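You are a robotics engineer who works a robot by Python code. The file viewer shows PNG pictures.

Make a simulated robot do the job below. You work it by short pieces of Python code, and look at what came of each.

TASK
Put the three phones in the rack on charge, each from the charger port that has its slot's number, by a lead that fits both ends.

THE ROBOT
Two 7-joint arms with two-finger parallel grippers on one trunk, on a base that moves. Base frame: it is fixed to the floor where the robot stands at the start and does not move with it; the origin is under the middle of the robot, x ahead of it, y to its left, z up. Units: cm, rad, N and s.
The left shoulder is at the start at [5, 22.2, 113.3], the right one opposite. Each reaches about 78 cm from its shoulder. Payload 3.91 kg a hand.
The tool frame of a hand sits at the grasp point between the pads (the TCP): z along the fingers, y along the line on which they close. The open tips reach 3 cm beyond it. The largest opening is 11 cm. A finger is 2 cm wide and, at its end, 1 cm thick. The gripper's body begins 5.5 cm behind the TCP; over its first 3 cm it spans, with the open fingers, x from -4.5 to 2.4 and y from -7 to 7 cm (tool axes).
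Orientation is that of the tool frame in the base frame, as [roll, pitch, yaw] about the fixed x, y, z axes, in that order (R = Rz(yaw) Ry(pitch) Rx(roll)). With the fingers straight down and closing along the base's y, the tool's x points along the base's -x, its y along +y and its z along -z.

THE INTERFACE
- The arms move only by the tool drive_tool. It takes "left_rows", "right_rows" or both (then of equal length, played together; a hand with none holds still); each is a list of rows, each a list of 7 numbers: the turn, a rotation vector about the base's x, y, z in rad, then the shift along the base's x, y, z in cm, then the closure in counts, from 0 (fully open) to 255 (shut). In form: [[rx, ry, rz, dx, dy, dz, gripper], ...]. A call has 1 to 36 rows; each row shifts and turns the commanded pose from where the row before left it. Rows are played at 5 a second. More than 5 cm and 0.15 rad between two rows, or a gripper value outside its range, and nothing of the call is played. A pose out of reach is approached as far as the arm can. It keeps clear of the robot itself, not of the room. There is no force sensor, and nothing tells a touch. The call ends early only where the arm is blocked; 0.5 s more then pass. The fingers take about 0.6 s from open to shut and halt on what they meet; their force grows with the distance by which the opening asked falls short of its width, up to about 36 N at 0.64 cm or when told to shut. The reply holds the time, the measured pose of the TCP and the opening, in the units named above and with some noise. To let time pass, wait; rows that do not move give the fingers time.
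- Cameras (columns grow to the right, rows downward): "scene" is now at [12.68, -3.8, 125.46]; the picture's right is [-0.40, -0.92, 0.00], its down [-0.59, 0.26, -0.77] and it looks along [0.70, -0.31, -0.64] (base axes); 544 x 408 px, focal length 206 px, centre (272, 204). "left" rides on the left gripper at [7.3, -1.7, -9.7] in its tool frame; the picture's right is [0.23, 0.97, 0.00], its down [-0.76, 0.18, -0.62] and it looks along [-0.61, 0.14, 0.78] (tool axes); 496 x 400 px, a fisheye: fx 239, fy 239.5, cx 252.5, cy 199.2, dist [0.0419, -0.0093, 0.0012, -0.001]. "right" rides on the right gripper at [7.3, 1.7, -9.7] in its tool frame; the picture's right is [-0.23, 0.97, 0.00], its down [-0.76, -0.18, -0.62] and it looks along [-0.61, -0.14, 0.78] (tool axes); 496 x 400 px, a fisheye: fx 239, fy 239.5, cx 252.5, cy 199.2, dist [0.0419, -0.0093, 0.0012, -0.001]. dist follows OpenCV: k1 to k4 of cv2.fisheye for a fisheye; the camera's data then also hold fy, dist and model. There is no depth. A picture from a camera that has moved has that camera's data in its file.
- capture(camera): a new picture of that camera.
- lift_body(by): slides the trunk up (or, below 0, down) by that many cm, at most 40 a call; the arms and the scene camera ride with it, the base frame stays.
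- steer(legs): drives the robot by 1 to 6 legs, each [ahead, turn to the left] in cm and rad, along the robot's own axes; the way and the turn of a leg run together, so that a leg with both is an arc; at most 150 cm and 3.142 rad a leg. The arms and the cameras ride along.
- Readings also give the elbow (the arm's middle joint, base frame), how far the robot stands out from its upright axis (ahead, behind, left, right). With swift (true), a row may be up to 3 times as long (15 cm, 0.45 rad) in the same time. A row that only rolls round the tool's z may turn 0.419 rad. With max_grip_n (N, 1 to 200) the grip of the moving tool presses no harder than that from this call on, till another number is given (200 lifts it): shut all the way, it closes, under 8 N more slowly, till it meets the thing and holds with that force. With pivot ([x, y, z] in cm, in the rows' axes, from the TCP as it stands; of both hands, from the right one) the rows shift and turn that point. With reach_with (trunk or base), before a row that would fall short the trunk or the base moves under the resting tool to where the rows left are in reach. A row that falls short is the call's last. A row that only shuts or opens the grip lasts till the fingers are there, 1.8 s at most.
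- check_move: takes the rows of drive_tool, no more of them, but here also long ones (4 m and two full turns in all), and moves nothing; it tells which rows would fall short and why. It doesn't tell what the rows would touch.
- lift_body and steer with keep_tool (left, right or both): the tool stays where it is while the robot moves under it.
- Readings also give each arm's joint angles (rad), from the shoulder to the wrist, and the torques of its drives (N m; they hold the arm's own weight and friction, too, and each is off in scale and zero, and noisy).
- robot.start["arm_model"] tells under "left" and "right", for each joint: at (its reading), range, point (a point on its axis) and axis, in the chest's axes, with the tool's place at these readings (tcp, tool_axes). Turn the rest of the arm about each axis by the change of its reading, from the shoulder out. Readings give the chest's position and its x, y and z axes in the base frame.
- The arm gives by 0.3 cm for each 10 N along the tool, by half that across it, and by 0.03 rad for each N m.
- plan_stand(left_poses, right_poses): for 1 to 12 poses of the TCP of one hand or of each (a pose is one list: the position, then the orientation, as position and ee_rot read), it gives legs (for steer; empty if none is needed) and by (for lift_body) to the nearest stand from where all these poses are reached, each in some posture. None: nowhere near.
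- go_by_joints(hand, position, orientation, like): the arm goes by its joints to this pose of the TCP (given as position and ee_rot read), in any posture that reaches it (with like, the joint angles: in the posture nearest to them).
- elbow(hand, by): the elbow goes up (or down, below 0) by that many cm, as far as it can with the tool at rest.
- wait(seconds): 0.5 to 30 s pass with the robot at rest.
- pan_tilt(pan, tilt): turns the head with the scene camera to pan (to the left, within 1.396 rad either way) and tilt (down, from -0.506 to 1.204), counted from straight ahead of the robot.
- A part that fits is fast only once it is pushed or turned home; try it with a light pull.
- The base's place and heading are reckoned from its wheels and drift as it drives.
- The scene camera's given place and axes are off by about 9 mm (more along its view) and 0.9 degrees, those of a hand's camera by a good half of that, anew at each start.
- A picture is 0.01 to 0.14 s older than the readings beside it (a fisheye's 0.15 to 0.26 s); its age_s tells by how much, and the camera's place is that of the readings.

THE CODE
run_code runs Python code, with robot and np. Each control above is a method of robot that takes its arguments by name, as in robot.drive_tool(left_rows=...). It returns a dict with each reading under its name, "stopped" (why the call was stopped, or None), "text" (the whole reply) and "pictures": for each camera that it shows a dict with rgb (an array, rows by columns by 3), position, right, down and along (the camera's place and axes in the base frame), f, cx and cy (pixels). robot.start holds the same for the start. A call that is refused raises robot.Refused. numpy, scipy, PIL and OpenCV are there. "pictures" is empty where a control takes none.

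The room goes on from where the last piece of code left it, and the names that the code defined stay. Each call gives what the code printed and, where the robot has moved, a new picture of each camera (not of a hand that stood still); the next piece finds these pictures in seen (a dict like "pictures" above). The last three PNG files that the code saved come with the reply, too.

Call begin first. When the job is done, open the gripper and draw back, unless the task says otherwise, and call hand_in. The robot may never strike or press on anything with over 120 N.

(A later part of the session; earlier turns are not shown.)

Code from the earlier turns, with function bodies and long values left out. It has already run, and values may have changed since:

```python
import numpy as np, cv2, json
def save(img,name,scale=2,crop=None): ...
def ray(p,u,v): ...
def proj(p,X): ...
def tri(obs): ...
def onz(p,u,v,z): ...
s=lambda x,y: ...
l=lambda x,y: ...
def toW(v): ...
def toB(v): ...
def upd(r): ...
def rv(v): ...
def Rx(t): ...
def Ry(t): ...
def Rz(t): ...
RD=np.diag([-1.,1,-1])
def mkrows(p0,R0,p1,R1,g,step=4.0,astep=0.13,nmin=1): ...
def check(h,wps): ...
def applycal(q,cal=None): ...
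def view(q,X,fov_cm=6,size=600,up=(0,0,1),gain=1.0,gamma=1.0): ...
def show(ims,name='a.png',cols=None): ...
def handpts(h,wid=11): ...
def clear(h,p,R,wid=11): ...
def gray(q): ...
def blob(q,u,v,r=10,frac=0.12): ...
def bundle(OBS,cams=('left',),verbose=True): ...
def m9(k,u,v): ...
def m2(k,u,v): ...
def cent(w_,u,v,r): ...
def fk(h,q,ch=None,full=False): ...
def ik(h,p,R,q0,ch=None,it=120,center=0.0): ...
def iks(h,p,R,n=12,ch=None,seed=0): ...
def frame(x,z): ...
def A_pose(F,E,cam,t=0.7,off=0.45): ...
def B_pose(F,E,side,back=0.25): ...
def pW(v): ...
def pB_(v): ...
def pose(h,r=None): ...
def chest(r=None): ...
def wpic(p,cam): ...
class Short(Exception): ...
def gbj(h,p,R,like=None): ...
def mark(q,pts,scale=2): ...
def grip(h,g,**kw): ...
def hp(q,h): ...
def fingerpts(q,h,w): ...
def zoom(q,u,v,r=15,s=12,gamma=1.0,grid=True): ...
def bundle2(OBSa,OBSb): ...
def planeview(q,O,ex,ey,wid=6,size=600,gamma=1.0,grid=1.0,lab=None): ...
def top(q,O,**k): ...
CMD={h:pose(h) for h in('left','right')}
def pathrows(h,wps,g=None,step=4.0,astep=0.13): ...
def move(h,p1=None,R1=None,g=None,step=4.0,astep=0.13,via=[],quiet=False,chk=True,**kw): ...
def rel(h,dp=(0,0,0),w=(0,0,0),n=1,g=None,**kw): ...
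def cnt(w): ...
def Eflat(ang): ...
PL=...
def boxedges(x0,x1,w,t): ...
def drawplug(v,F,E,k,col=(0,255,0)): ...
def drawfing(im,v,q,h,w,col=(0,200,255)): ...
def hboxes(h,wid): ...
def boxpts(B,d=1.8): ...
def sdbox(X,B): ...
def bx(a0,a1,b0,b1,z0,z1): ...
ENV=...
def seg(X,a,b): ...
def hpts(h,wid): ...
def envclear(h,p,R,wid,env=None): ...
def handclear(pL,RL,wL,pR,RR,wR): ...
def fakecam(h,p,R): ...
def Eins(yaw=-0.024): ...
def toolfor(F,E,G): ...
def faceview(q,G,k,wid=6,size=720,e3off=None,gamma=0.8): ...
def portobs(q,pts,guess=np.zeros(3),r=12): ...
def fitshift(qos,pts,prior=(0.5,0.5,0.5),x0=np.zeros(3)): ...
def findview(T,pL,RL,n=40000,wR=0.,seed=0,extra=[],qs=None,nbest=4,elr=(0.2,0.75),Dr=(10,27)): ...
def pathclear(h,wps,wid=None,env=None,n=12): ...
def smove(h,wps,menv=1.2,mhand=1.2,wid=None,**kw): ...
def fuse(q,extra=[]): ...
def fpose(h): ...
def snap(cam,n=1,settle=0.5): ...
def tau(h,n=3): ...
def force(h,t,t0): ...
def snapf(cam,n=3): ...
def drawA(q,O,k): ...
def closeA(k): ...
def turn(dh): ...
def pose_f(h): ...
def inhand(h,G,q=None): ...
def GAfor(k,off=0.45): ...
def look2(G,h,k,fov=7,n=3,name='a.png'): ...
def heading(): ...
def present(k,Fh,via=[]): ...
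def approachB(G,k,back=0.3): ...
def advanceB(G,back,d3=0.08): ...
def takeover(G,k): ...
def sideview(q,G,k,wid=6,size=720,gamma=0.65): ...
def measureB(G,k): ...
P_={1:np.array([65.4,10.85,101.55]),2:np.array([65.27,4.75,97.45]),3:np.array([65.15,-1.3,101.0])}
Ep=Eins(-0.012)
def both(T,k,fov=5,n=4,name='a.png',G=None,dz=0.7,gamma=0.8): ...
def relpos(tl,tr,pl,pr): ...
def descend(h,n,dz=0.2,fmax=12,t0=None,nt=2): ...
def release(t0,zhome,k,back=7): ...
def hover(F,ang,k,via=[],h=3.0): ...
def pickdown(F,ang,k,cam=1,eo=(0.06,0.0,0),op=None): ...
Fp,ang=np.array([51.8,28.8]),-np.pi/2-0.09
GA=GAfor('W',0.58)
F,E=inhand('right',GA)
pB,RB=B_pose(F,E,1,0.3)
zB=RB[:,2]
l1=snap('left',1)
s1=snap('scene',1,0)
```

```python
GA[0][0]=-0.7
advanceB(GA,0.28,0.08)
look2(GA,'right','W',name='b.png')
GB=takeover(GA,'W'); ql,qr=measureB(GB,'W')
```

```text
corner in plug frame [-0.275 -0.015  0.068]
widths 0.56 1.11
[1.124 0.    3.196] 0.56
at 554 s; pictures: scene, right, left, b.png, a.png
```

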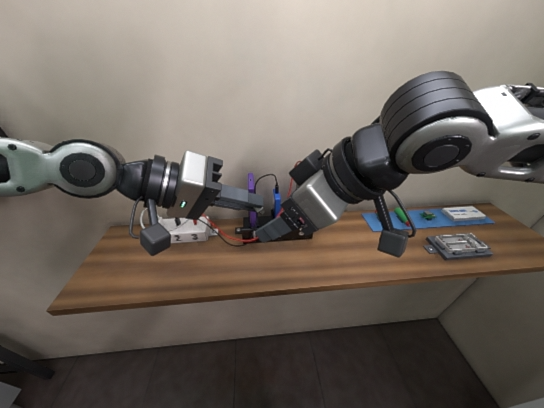

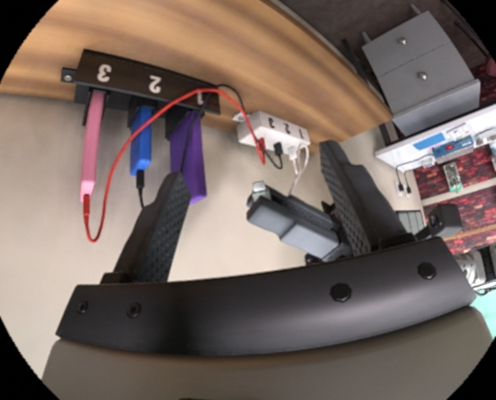

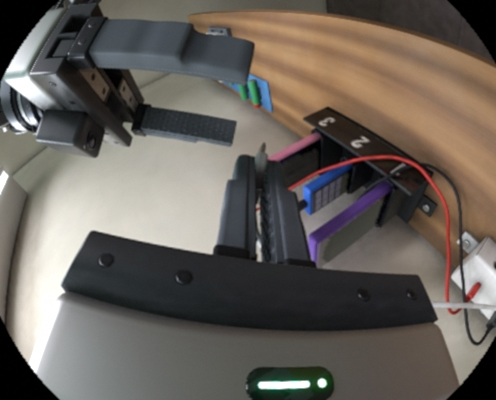

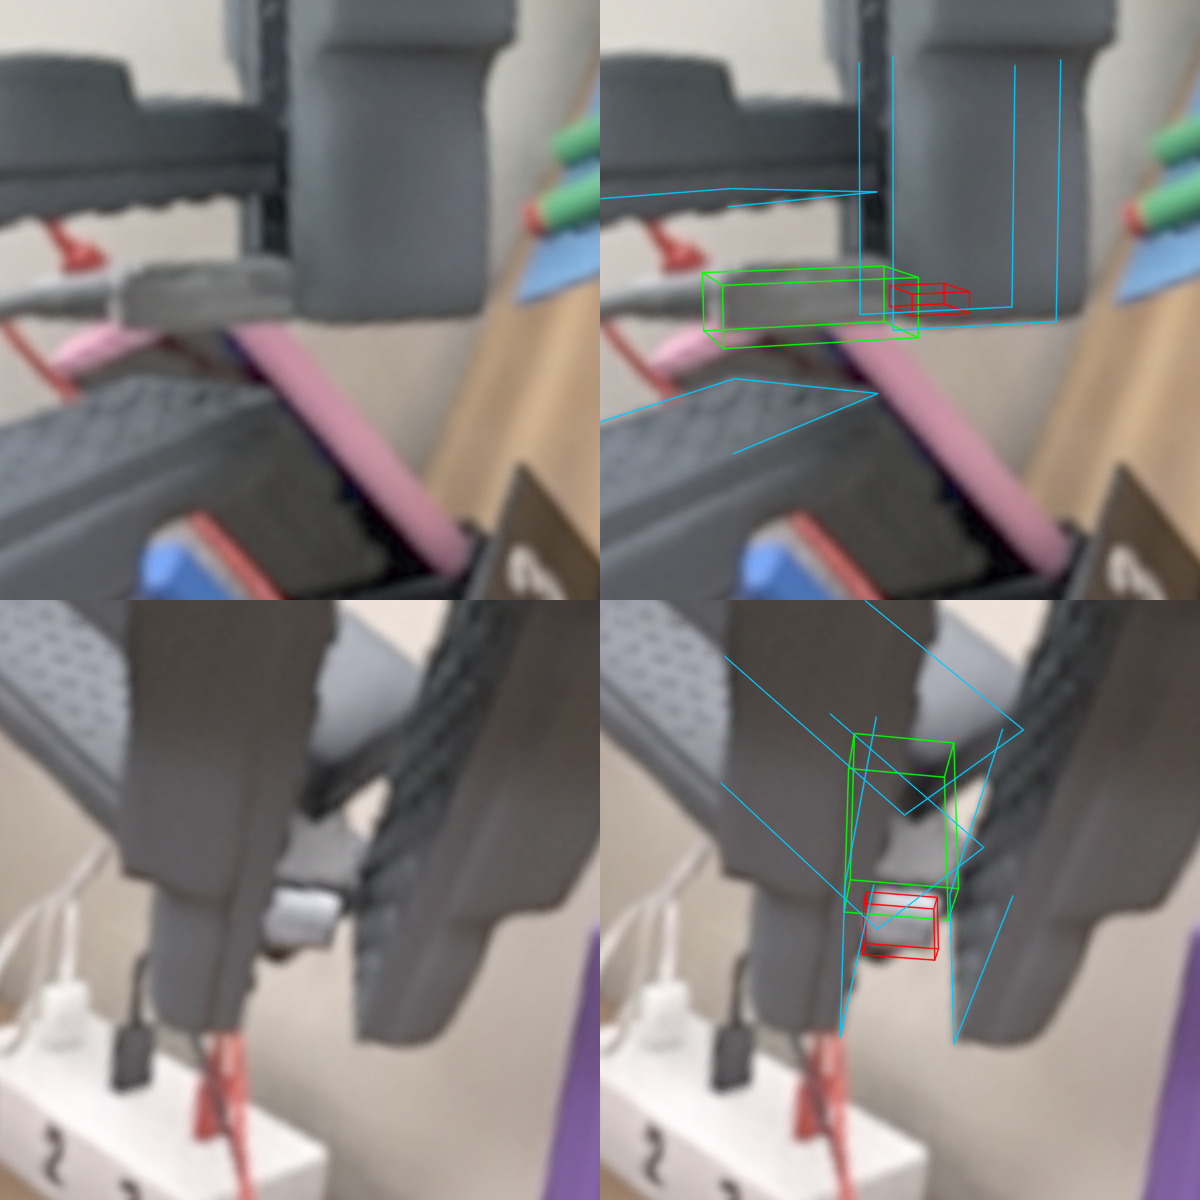

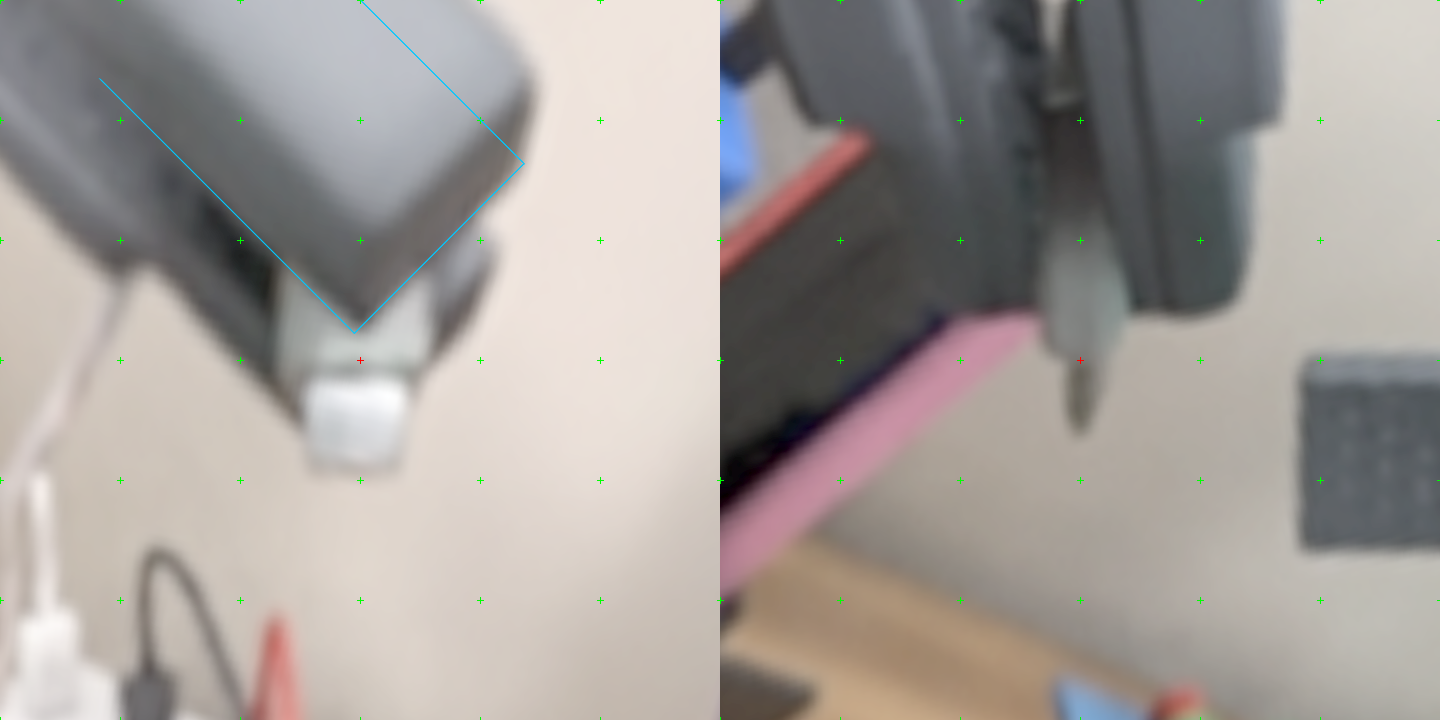

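```python
GB=(GB[0]-0.07*GB[1][:,0]-0.04*GB[1][:,1],GB[1])
P_[1]=np.array([65.45,10.85,101.7])
pA,RA=CMD['right']
move('right',pA-3*RA[:,2]+3*RA[:,0],step=2.0,quiet=True)
smove('right',[([50,-14,110],Rz(0.8)@Ry(-0.4)@RD)])
ENV[9]=bx(63.5,67.5,3.5,9.5,97,104)
smove('left',[toolfor([56,12,106],Ep,GB),toolfor(P_[1]+[0,0,4.5],Ep,GB)],step=1.5,wid=0.6)
q1=snap('left',3)
pL,RL=toolfor(P_[1]+[0,0,1.0],Ep,GB); print(envclear('left',pL,RL,0.6))
show([mark(q1,[P_[1]],2),top(q1,P_[1],wid=9,size=700)])
vs2=findview(P_[1],pL,RL,wR=11.,nbest=4,elr=(0.25,0.6)); print(); vs=findview(P_[1],pL,RL,wR=0.,nbest=4,elr=(0.25,0.6))
```

```text
right at [ 50.285 -14.218 109.99 ] err [ 0.285 -0.218 -0.01 ] aerr [-0.001  0.003  0.001] w 7.96 q [ 1.87  1.12 -1.44  1.94  1.86 -1.5  -0.02]
left at [ 64.074  10.73  109.36 ] err [ 0.049 -0.137  0.175] aerr [ 0.     0.001 -0.003] w 0.56 q [ 1.84  0.33 -1.59  1.68  1.06 -1.5   1.45]
-0.4493160730455763
at 563 s; pictures: scene, right, left, a.png
```

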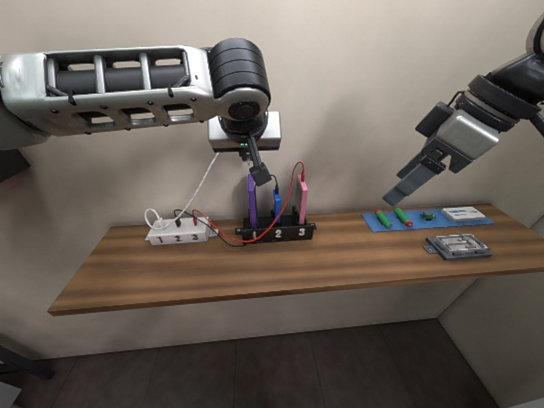

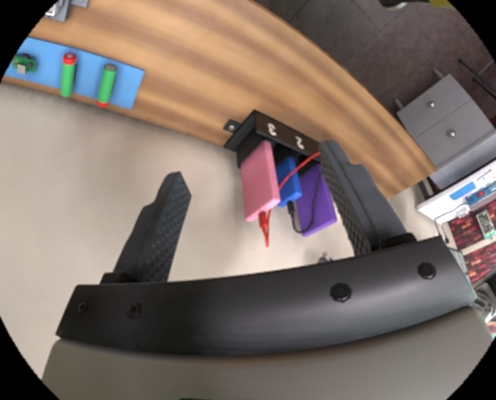

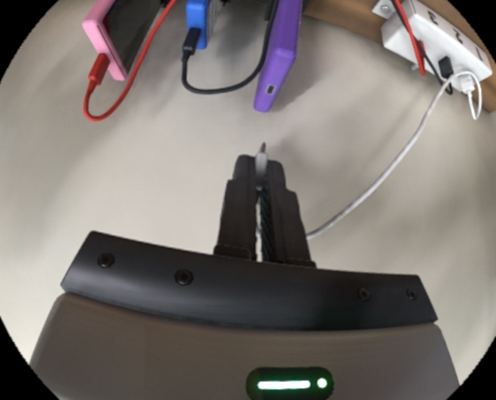

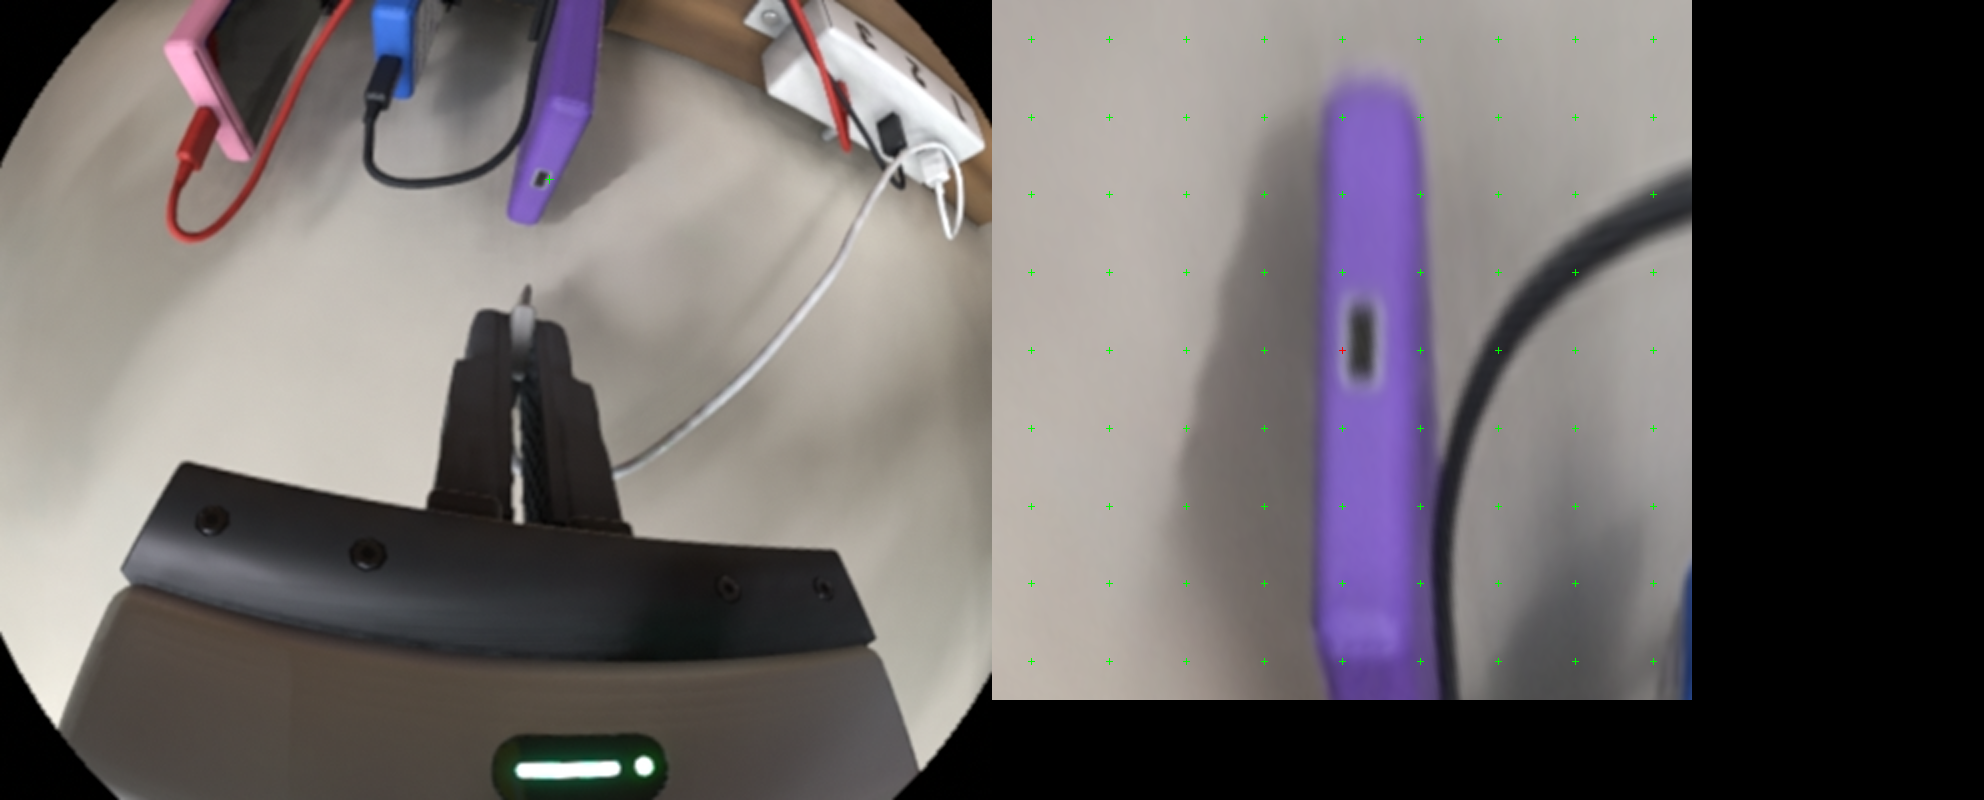

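```python
P_[1]=np.array([65.5,10.62,101.7])
ENV[9]=bx(64.8,66,4.2,5.3,97,102.5); ENV[10]=bx(64,66.5,-2,1.5,101,107.5)
pL,RL=toolfor(P_[1]+[0,0,1.0],Ep,GB)
vs2=findview(P_[1],pL,RL,wR=11.,nbest=4,elr=(0.25,0.6)); print(); vs=findview(P_[1],pL,RL,wR=0.,nbest=4,elr=(0.25,0.6))
```

```text
score 24.9 az 1.33 el 0.40 D 24.1 uv 68 116 [ 54.549  -3.937 103.914] z [ 0.081  0.393 -0.916] x [ 0.955 -0.295 -0.042] [ 1.59  0.77 -1.34  1.73  1.82 -1.45 -1.95]
score 25.6 az 1.35 el 0.35 D 24.6 uv 70 185 [ 55.761  -4.359 103.043] z [ 0.043  0.303 -0.952] x [ 0.851 -0.511 -0.124] [ 1.66  0.71 -1.44  1.64  1.82 -1.49 -1.72]
score 26.0 az 1.25 el 0.26 D 23.7 uv 90 137 [ 55.161  -2.58  100.905] z [ 0.295  0.484 -0.824] x [ 0.898 -0.435  0.067] [ 1.4   0.86 -1.25  1.92  1.58 -1.19 -1.78]
score 26.5 az 1.26 el 0.42 D 25.2 uv 84 145 [ 54.879  -4.018 103.867] z [ 0.234  0.322 -0.917] x [ 0.898 -0.434  0.077] [ 1.64  0.81 -1.39  1.85  1.67 -1.37 -1.74]

score 21.0 az 1.35 el 0.33 D 20.1 uv 165 46 [ 55.852   0.754 103.431] z [ 0.159  0.773 -0.614] x [ 0.987 -0.12   0.105] [ 1.05  0.7  -0.79  1.77  1.74 -1.27 -2.29]
score 22.8 az 1.35 el 0.41 D 22.2 uv 132 40 [ 54.419  -0.424 107.459] z [-0.061  0.71  -0.702] x [ 0.935 -0.205 -0.289] [ 1.32  0.68 -0.96  1.61  1.98 -1.5  -1.96]
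score 23.8 az 1.21 el 0.34 D 21.9 uv 195 46 [ 54.454   1.042 104.401] z [ 0.325  0.786 -0.525] x [ 0.946 -0.267  0.187] [ 1.03  0.84 -0.86  1.97  1.66 -0.99 -2.14]
score 24.1 az 1.23 el 0.32 D 22.1 uv 88 107 [ 54.392  -0.944 101.844] z [ 0.237  0.49  -0.839] x [ 0.929 -0.367  0.048] [ 1.44  0.81 -1.25  1.9   1.63 -1.24 -1.81]
at 563 s; pictures: none, as the robot has not moved
```

```python
pV,RV,_=vs[3]; pV=pV+[-0.4,-0.4,0.4]
grip('right',255)
wps=[(np.array([49,-10,108.]),Rz(1.6)@RD),(pV+[-3,-3,3],RV),(pV,RV)]
print(pathclear('right',wps,0))
smove('right',wps,wid=0,step=2.5)
pL,RL=toolfor(P_[1]+[0,0.1,1.7],Ep,GB)
smove('left',[(pL,RL)],step=0.8,wid=0.6)
ql,qr=both(P_[1],'W',fov=4,dz=0.7,n=6)
```

```text
(np.float64(4.84), np.float64(3.26))
right at [ 54.15   -1.405 102.2  ] err [ 0.158 -0.061 -0.044] aerr [ 0.001  0.002 -0.002] w 0.0 q [ 1.55  0.85 -1.39  1.91  1.71 -1.17 -1.82]
left at [ 64.084  10.65  106.42 ] err [ 0.009 -0.087  0.035] aerr [ 0.     0.    -0.003] w 0.56 q [ 1.81  0.33 -1.64  1.71  1.01 -1.47  1.5 ]
F [ 65.508  10.58  103.475] tip [ 65.507  10.58  102.775] e1 [-0.001  0.    -1.   ] e2 [ 1.    -0.014 -0.001]
at 570 s; pictures: scene, right, left, a.png
```

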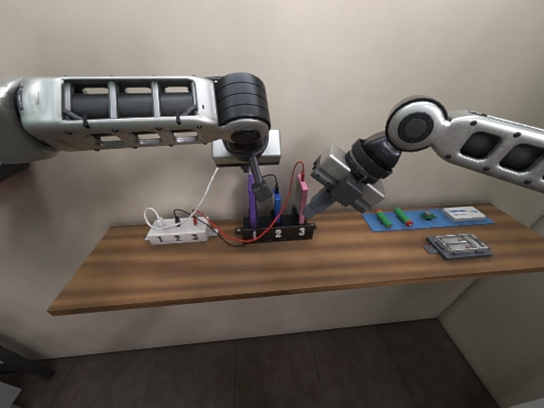

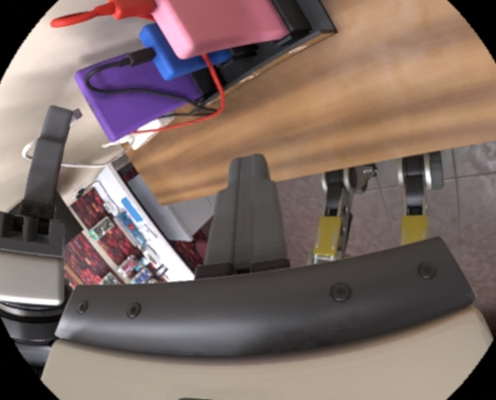

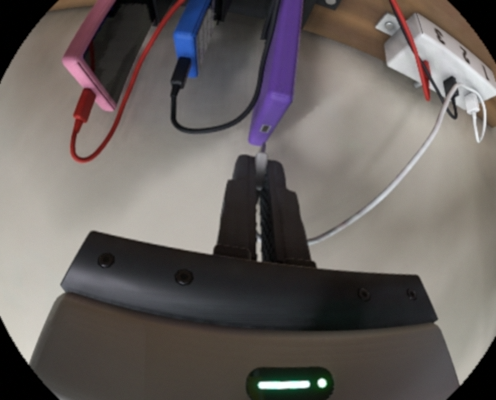

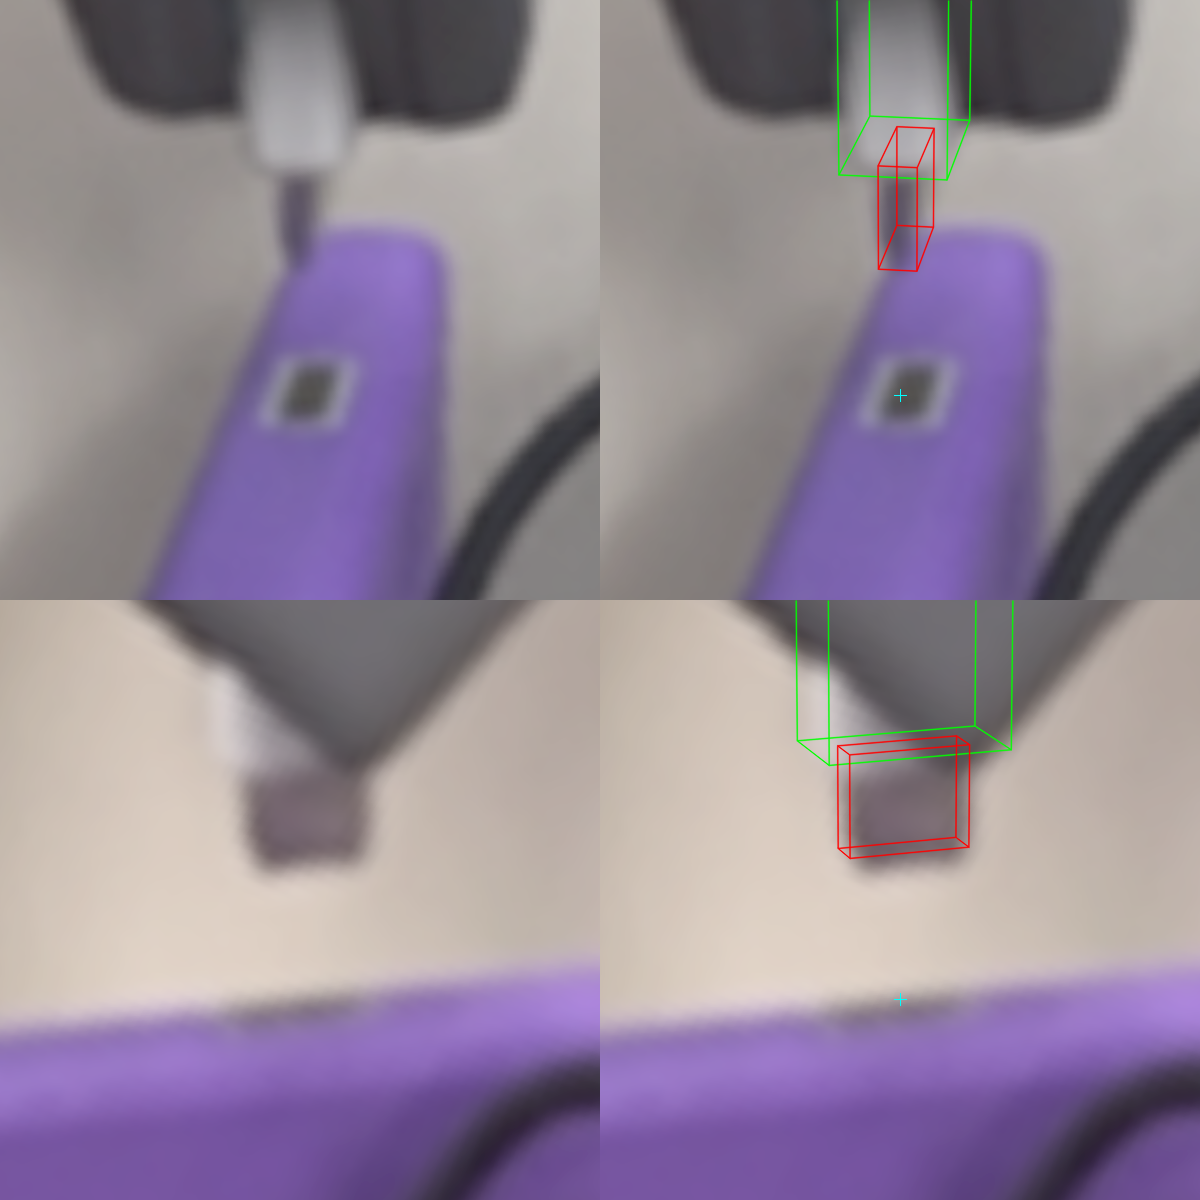

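```python
d,T=relpos((306,250),(309,866),(310,393),(297,1013))
rel('left',d+[0,0,0.25],n=3)
ql,qr=both(T,'W',fov=4,dz=0.5,n=6)
```

```text
tip (array([ 65.562,  10.582, 102.686]), [0.05, 0.05]) port (array([ 65.466,  10.541, 101.684]), [0.05, 0.05]) port-tip [-0.096 -0.042 -1.002]
F [ 65.552  10.56  102.684] tip [ 65.552  10.559 101.984] e1 [-0. -0. -1.] e2 [ 1.    -0.015 -0.   ]
at 571 s; pictures: scene, left, a.png
```

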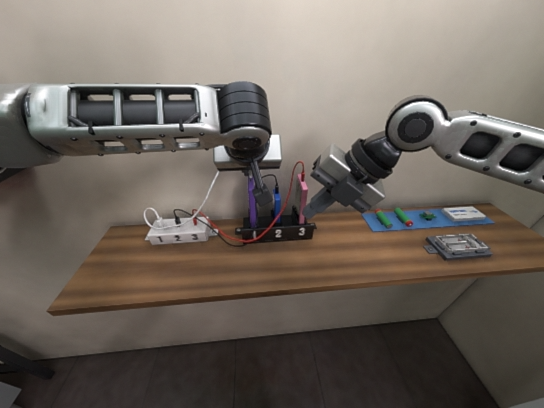

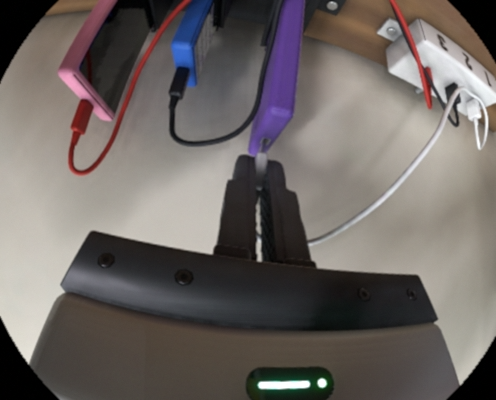

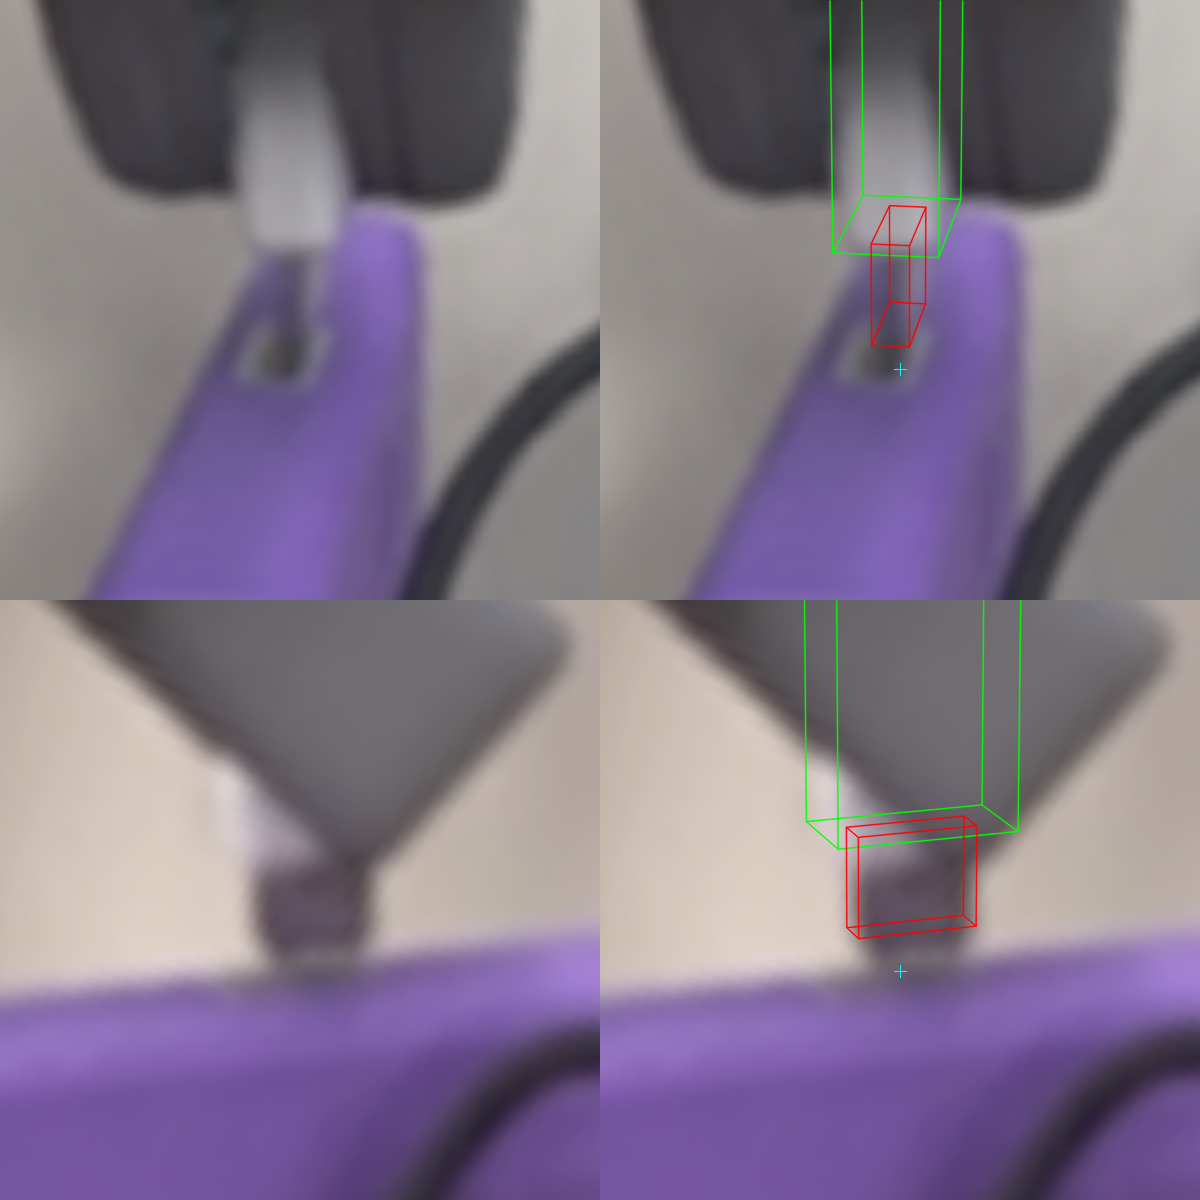

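```python
rel('left',(-0.09,0.08,0))
ql,qr=both(T,'W',fov=4,dz=0.5,n=6)
```

```text
F [ 65.495  10.593 102.672] tip [ 65.495  10.593 101.972] e1 [ 0.  0. -1.] e2 [ 1.    -0.015  0.   ]
at 572 s; pictures: scene, a.png
```

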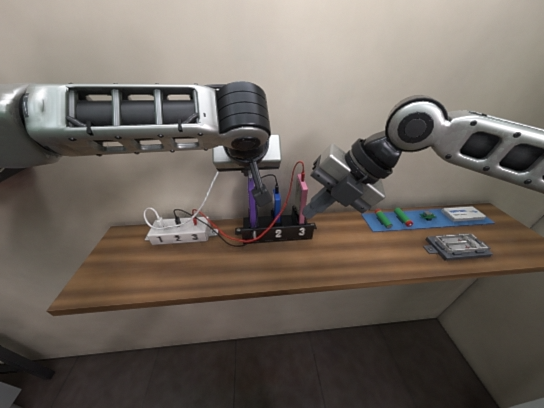

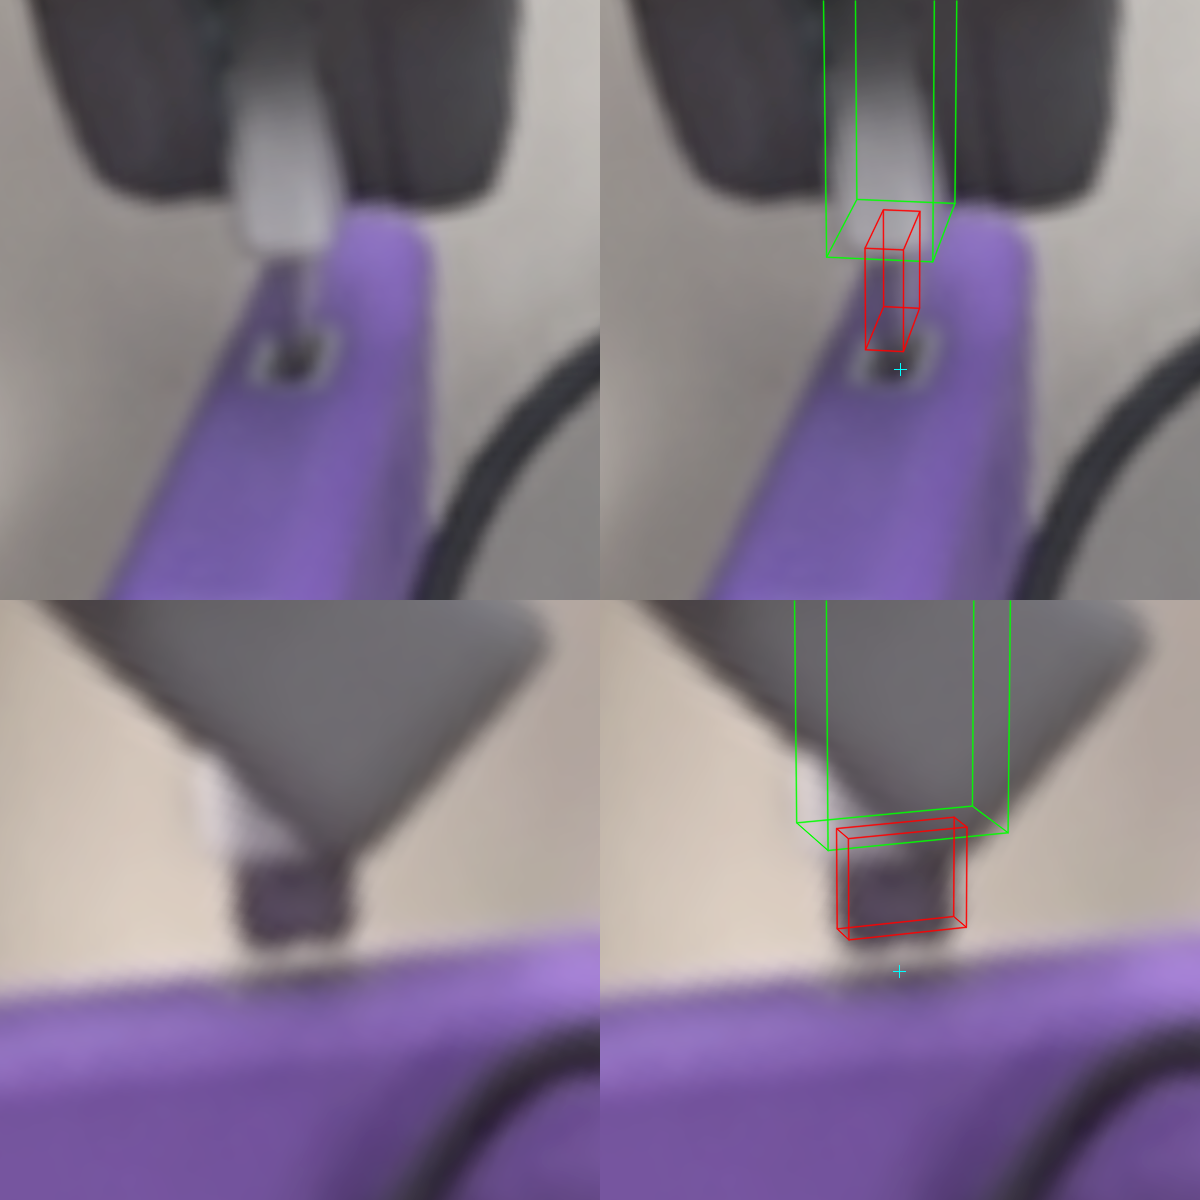

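```python
t0=descend('left',4,0.2,5.5)
ql,qr=both(T,'W',fov=4,dz=0.5,n=4)
```

```text
cmd z 105.43 meas [ 63.806  10.665 105.473] F_z 102.49 force [ 0.4 -0.4  1.4]
cmd z 105.23 meas [ 63.846  10.638 105.412] F_z 102.43 force [ 0.2 -0.2  2.9]
cmd z 105.03 meas [ 63.877  10.678 105.308] F_z 102.33 force [-1.5 -0.2  5. ]
cmd z 104.83 meas [ 63.869  10.633 105.242] F_z 102.26 force [-1.4  0.2  6. ]
F [ 65.411  10.567 102.33 ] tip [ 65.415  10.565 101.63 ] e1 [ 0.006 -0.003 -1.   ] e2 [ 1.    -0.015  0.006]
at 577 s; pictures: scene, left, a.png
```

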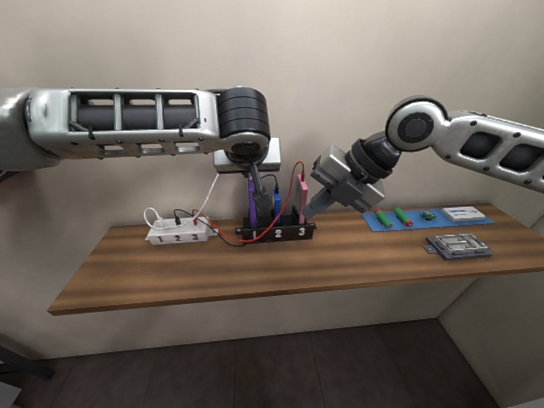

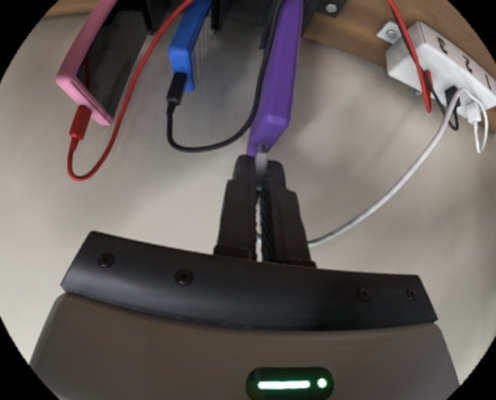

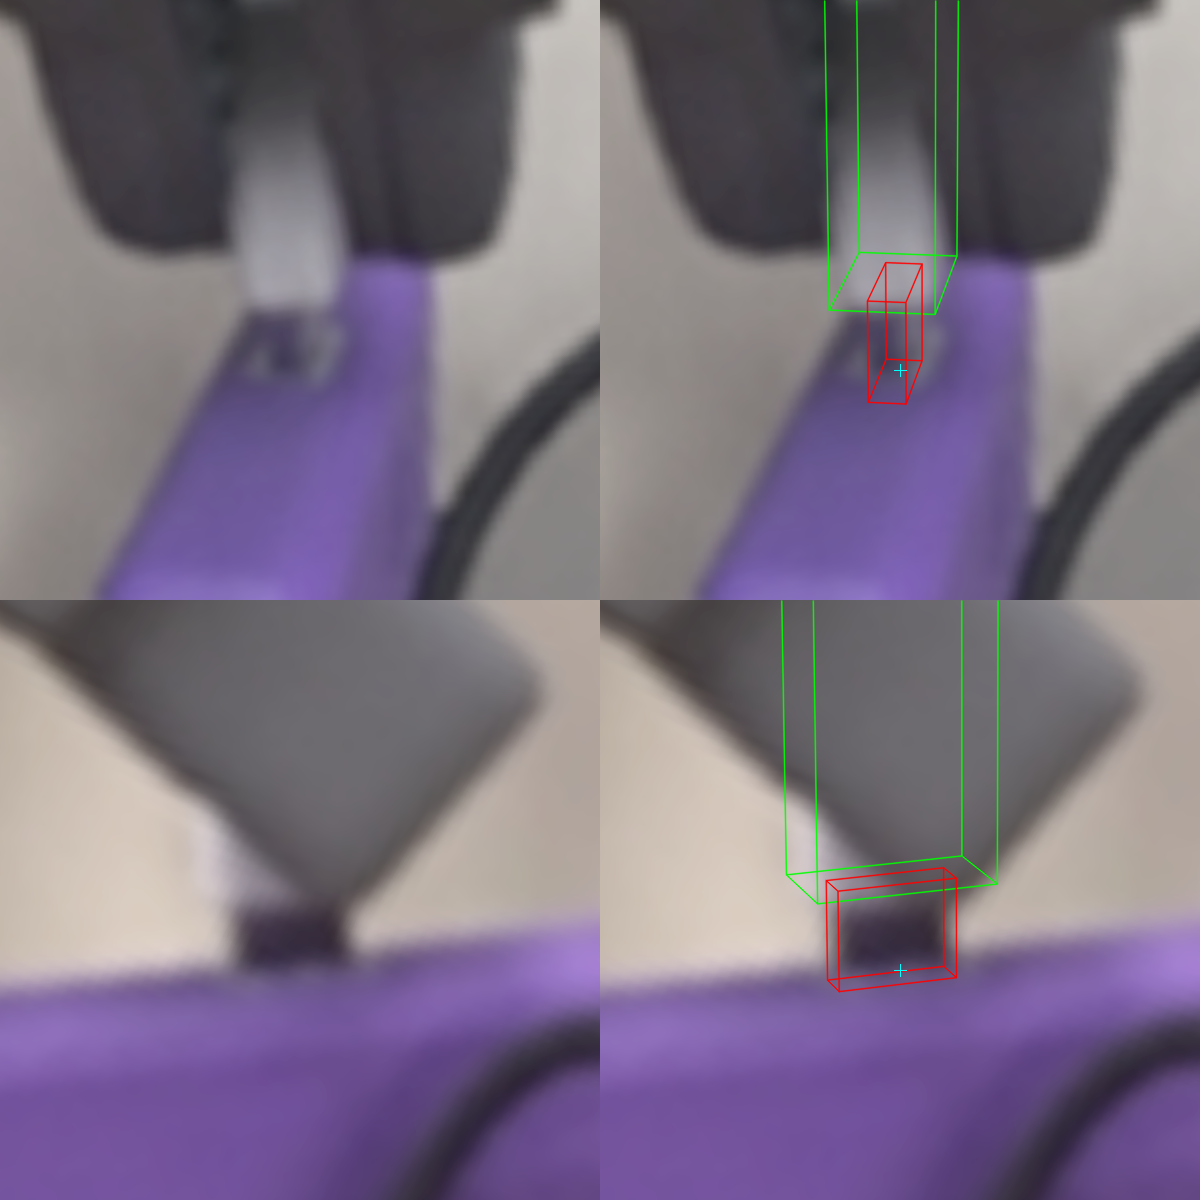

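```python
r=descend('left',7,0.2,14,t0)
print(r)
both(T,'W',fov=4,dz=0.5)
```

```text
cmd z 104.63 meas [ 63.869  10.708 105.145] F_z 102.18 force [0.  0.2 8.9]
cmd z 104.43 meas [ 63.883  10.666 105.184] F_z 102.22 force [-0.2 -0.4 10.7]
cmd z 104.23 meas [ 63.939  10.719 104.748] F_z 101.78 force [ 0.1 -0.4  8.7]
cmd z 104.03 meas [ 63.906  10.707 104.72 ] F_z 101.75 force [-0.1 -0.4 11.1]
cmd z 103.83 meas [ 63.895  10.675 104.746] F_z 101.79 force [-0.7 -0.4 14.1]
[12.33  -0.047  7.767 -1.077 -0.553 -0.037  0.16 ]
F [ 65.423  10.646 101.749] tip [ 65.435  10.642 101.049] e1 [ 0.017 -0.005 -1.   ] e2 [ 1.    -0.015  0.017]
at 583 s; pictures: scene, left, a.png
```

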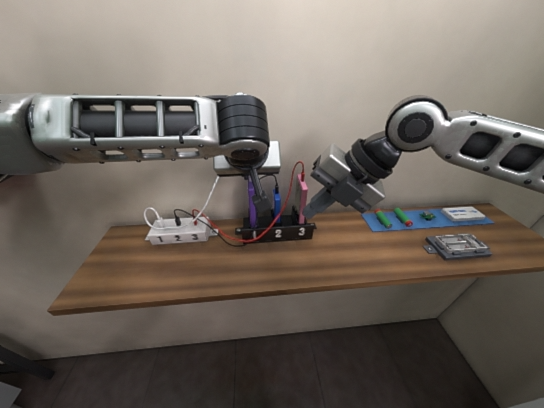

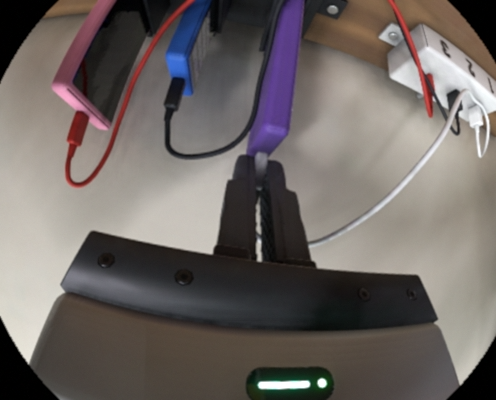

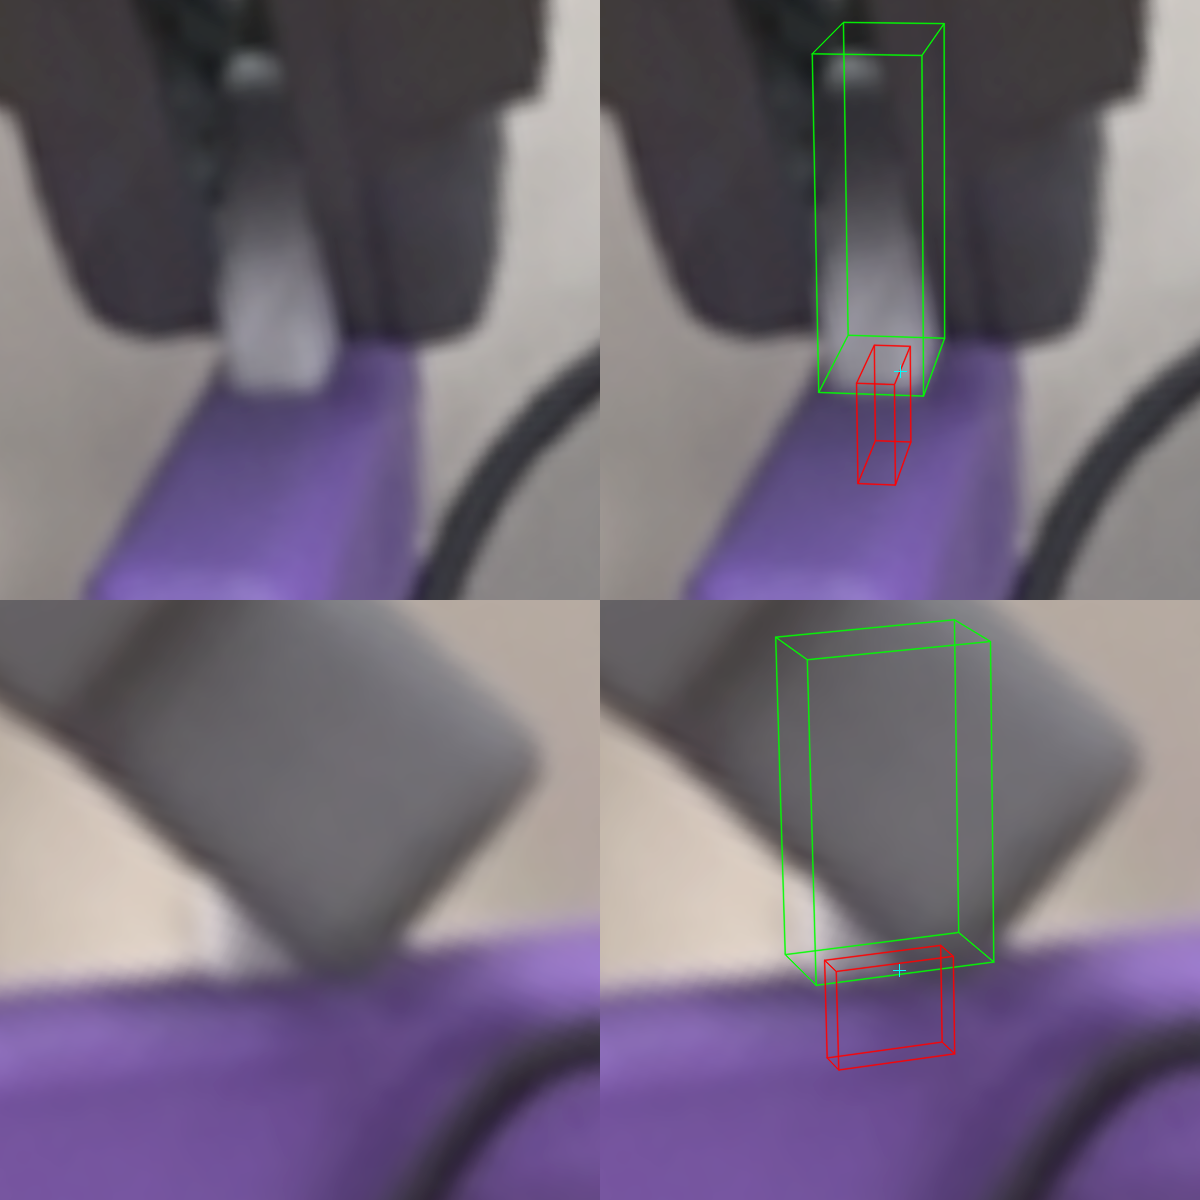

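```python
release(t0,104.74,'W')
both(T,'W',fov=5,dz=0.5,G=(GB[0]+[0,0,7],GB[1]))
print(pose_f('left'),pose_f('right'))
```

```text
force [ 0.807 -0.43   3.378] [ 63.948  10.7   104.691]
left at [ 59.     10.771 109.6  ] err [ 0.021 -0.064  0.16 ] aerr [ 0.    -0.004 -0.003] w 2.24 q [ 1.89  0.35 -1.59  1.87  1.1  -1.59  1.59]
F [ 65.389  10.723 101.59 ] tip [ 65.392  10.723 100.89 ] e1 [ 0.004 -0.    -1.   ] e2 [ 1.    -0.015  0.004]
(array([ 58.887,  10.764, 109.457]), array([[-0.704,  0.015,  0.71 ],
       [ 0.011,  1.   , -0.01 ],
       [-0.71 ,  0.   , -0.705]])) (array([ 54.048,  -1.274, 102.234]), array([[ 0.927, -0.289,  0.238],
       [-0.371, -0.789,  0.489],
       [ 0.047, -0.542, -0.839]]))
at 588 s; pictures: scene, left, a.png
```

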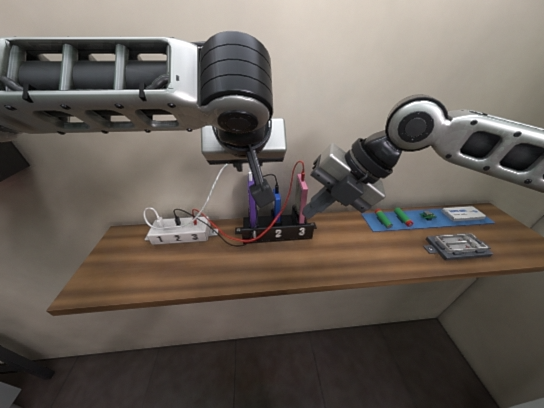

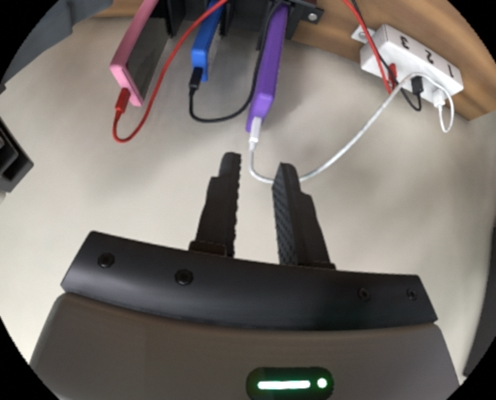

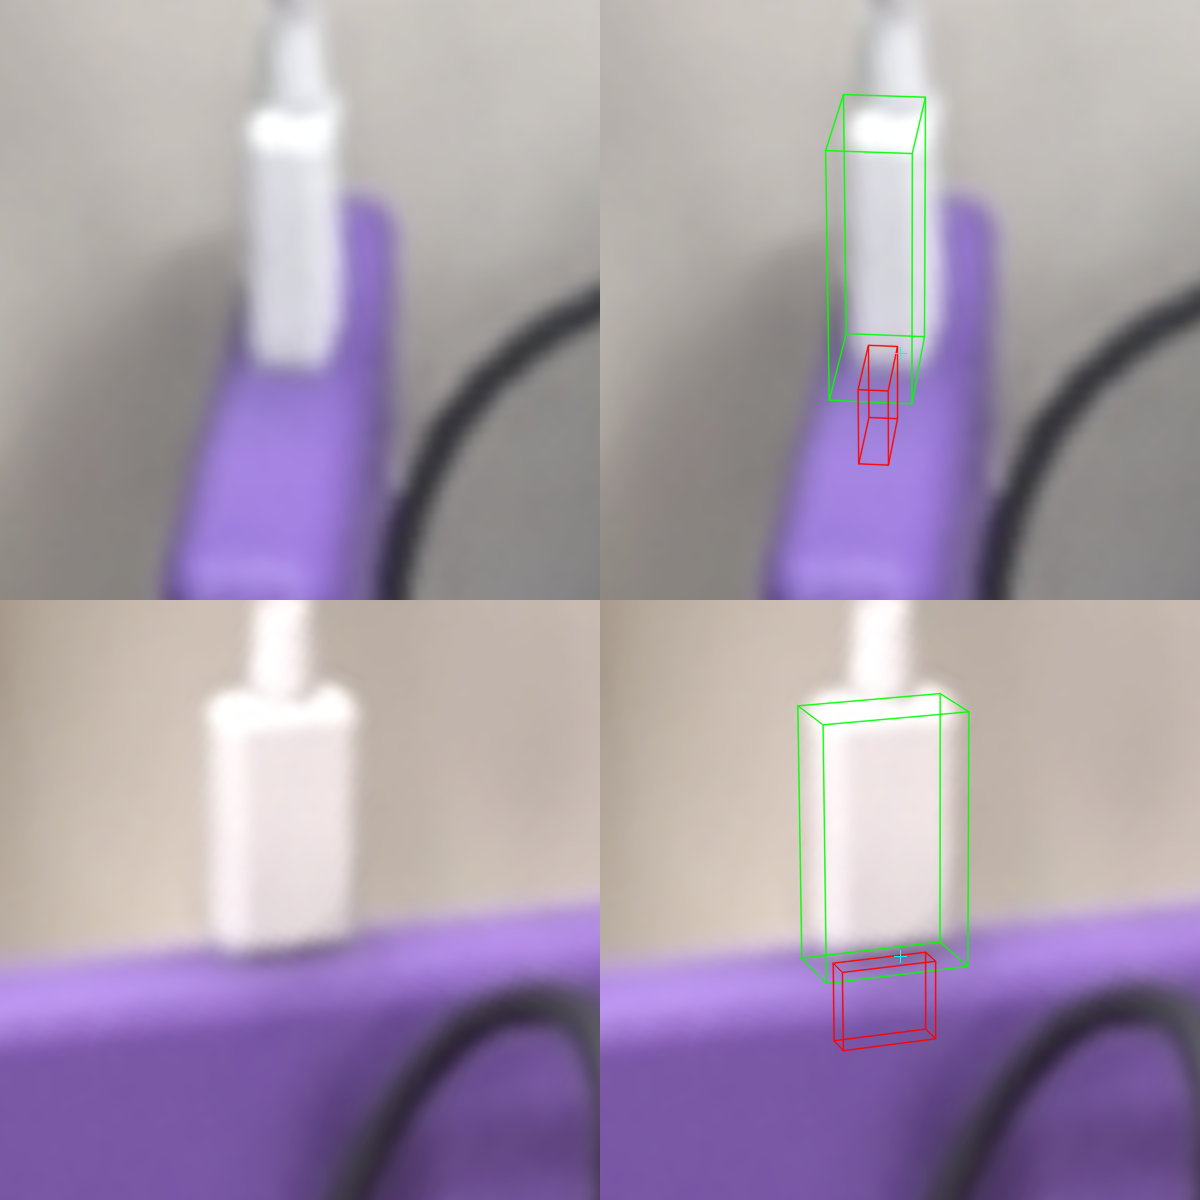

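```python
pL,RL=CMD['left']
move('left',pL+np.array([-6,0,2]),RL,step=1.5)
```

```text
left at [ 52.985  10.78  111.42 ] err [ 0.006 -0.055 -0.02 ] aerr [ 0.    -0.006 -0.003] w 2.24 q [ 1.94  0.33 -1.51  2.03  1.19 -1.73  1.72]
at 589 s; pictures: scene, left
```

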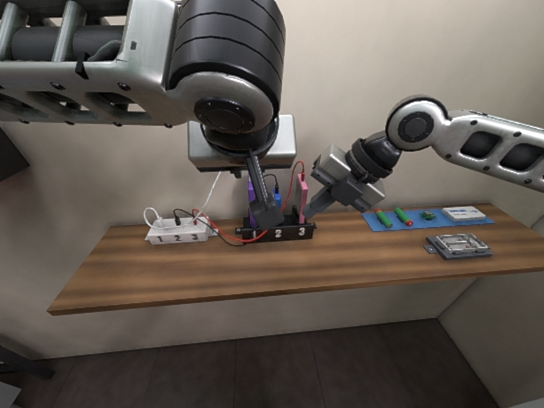

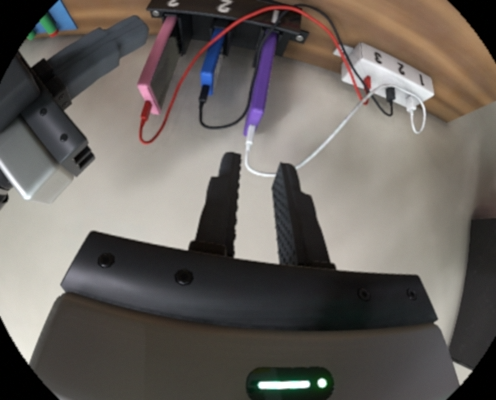

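```python
pL,RL=CMD['left']
smove('left',[(np.array([51,30,110.]),RL),(np.array([54.,32,95.5]),RL)],wid=2.2)
q=snap('left',4)
show([view(q,[65.7,29.7,91.5],16,(1200,700)),view(q,[65.7,33.9,90.3],5,(600,600))],'a.png',1)
show([view(q,np.array([65.7,b,90.3]),5,(500,500)) for b in (33.9,29.65,25.5)],'b.png',3)
```

```text
left at [54.121 31.837 95.54 ] err [ 0.121 -0.163  0.04 ] aerr [ 0.    -0.004 -0.003] w 2.24 q [ 1.57  1.18 -1.75  2.44  0.63 -1.33  1.5 ]
at 592 s; pictures: scene, left, a.png, b.png
```

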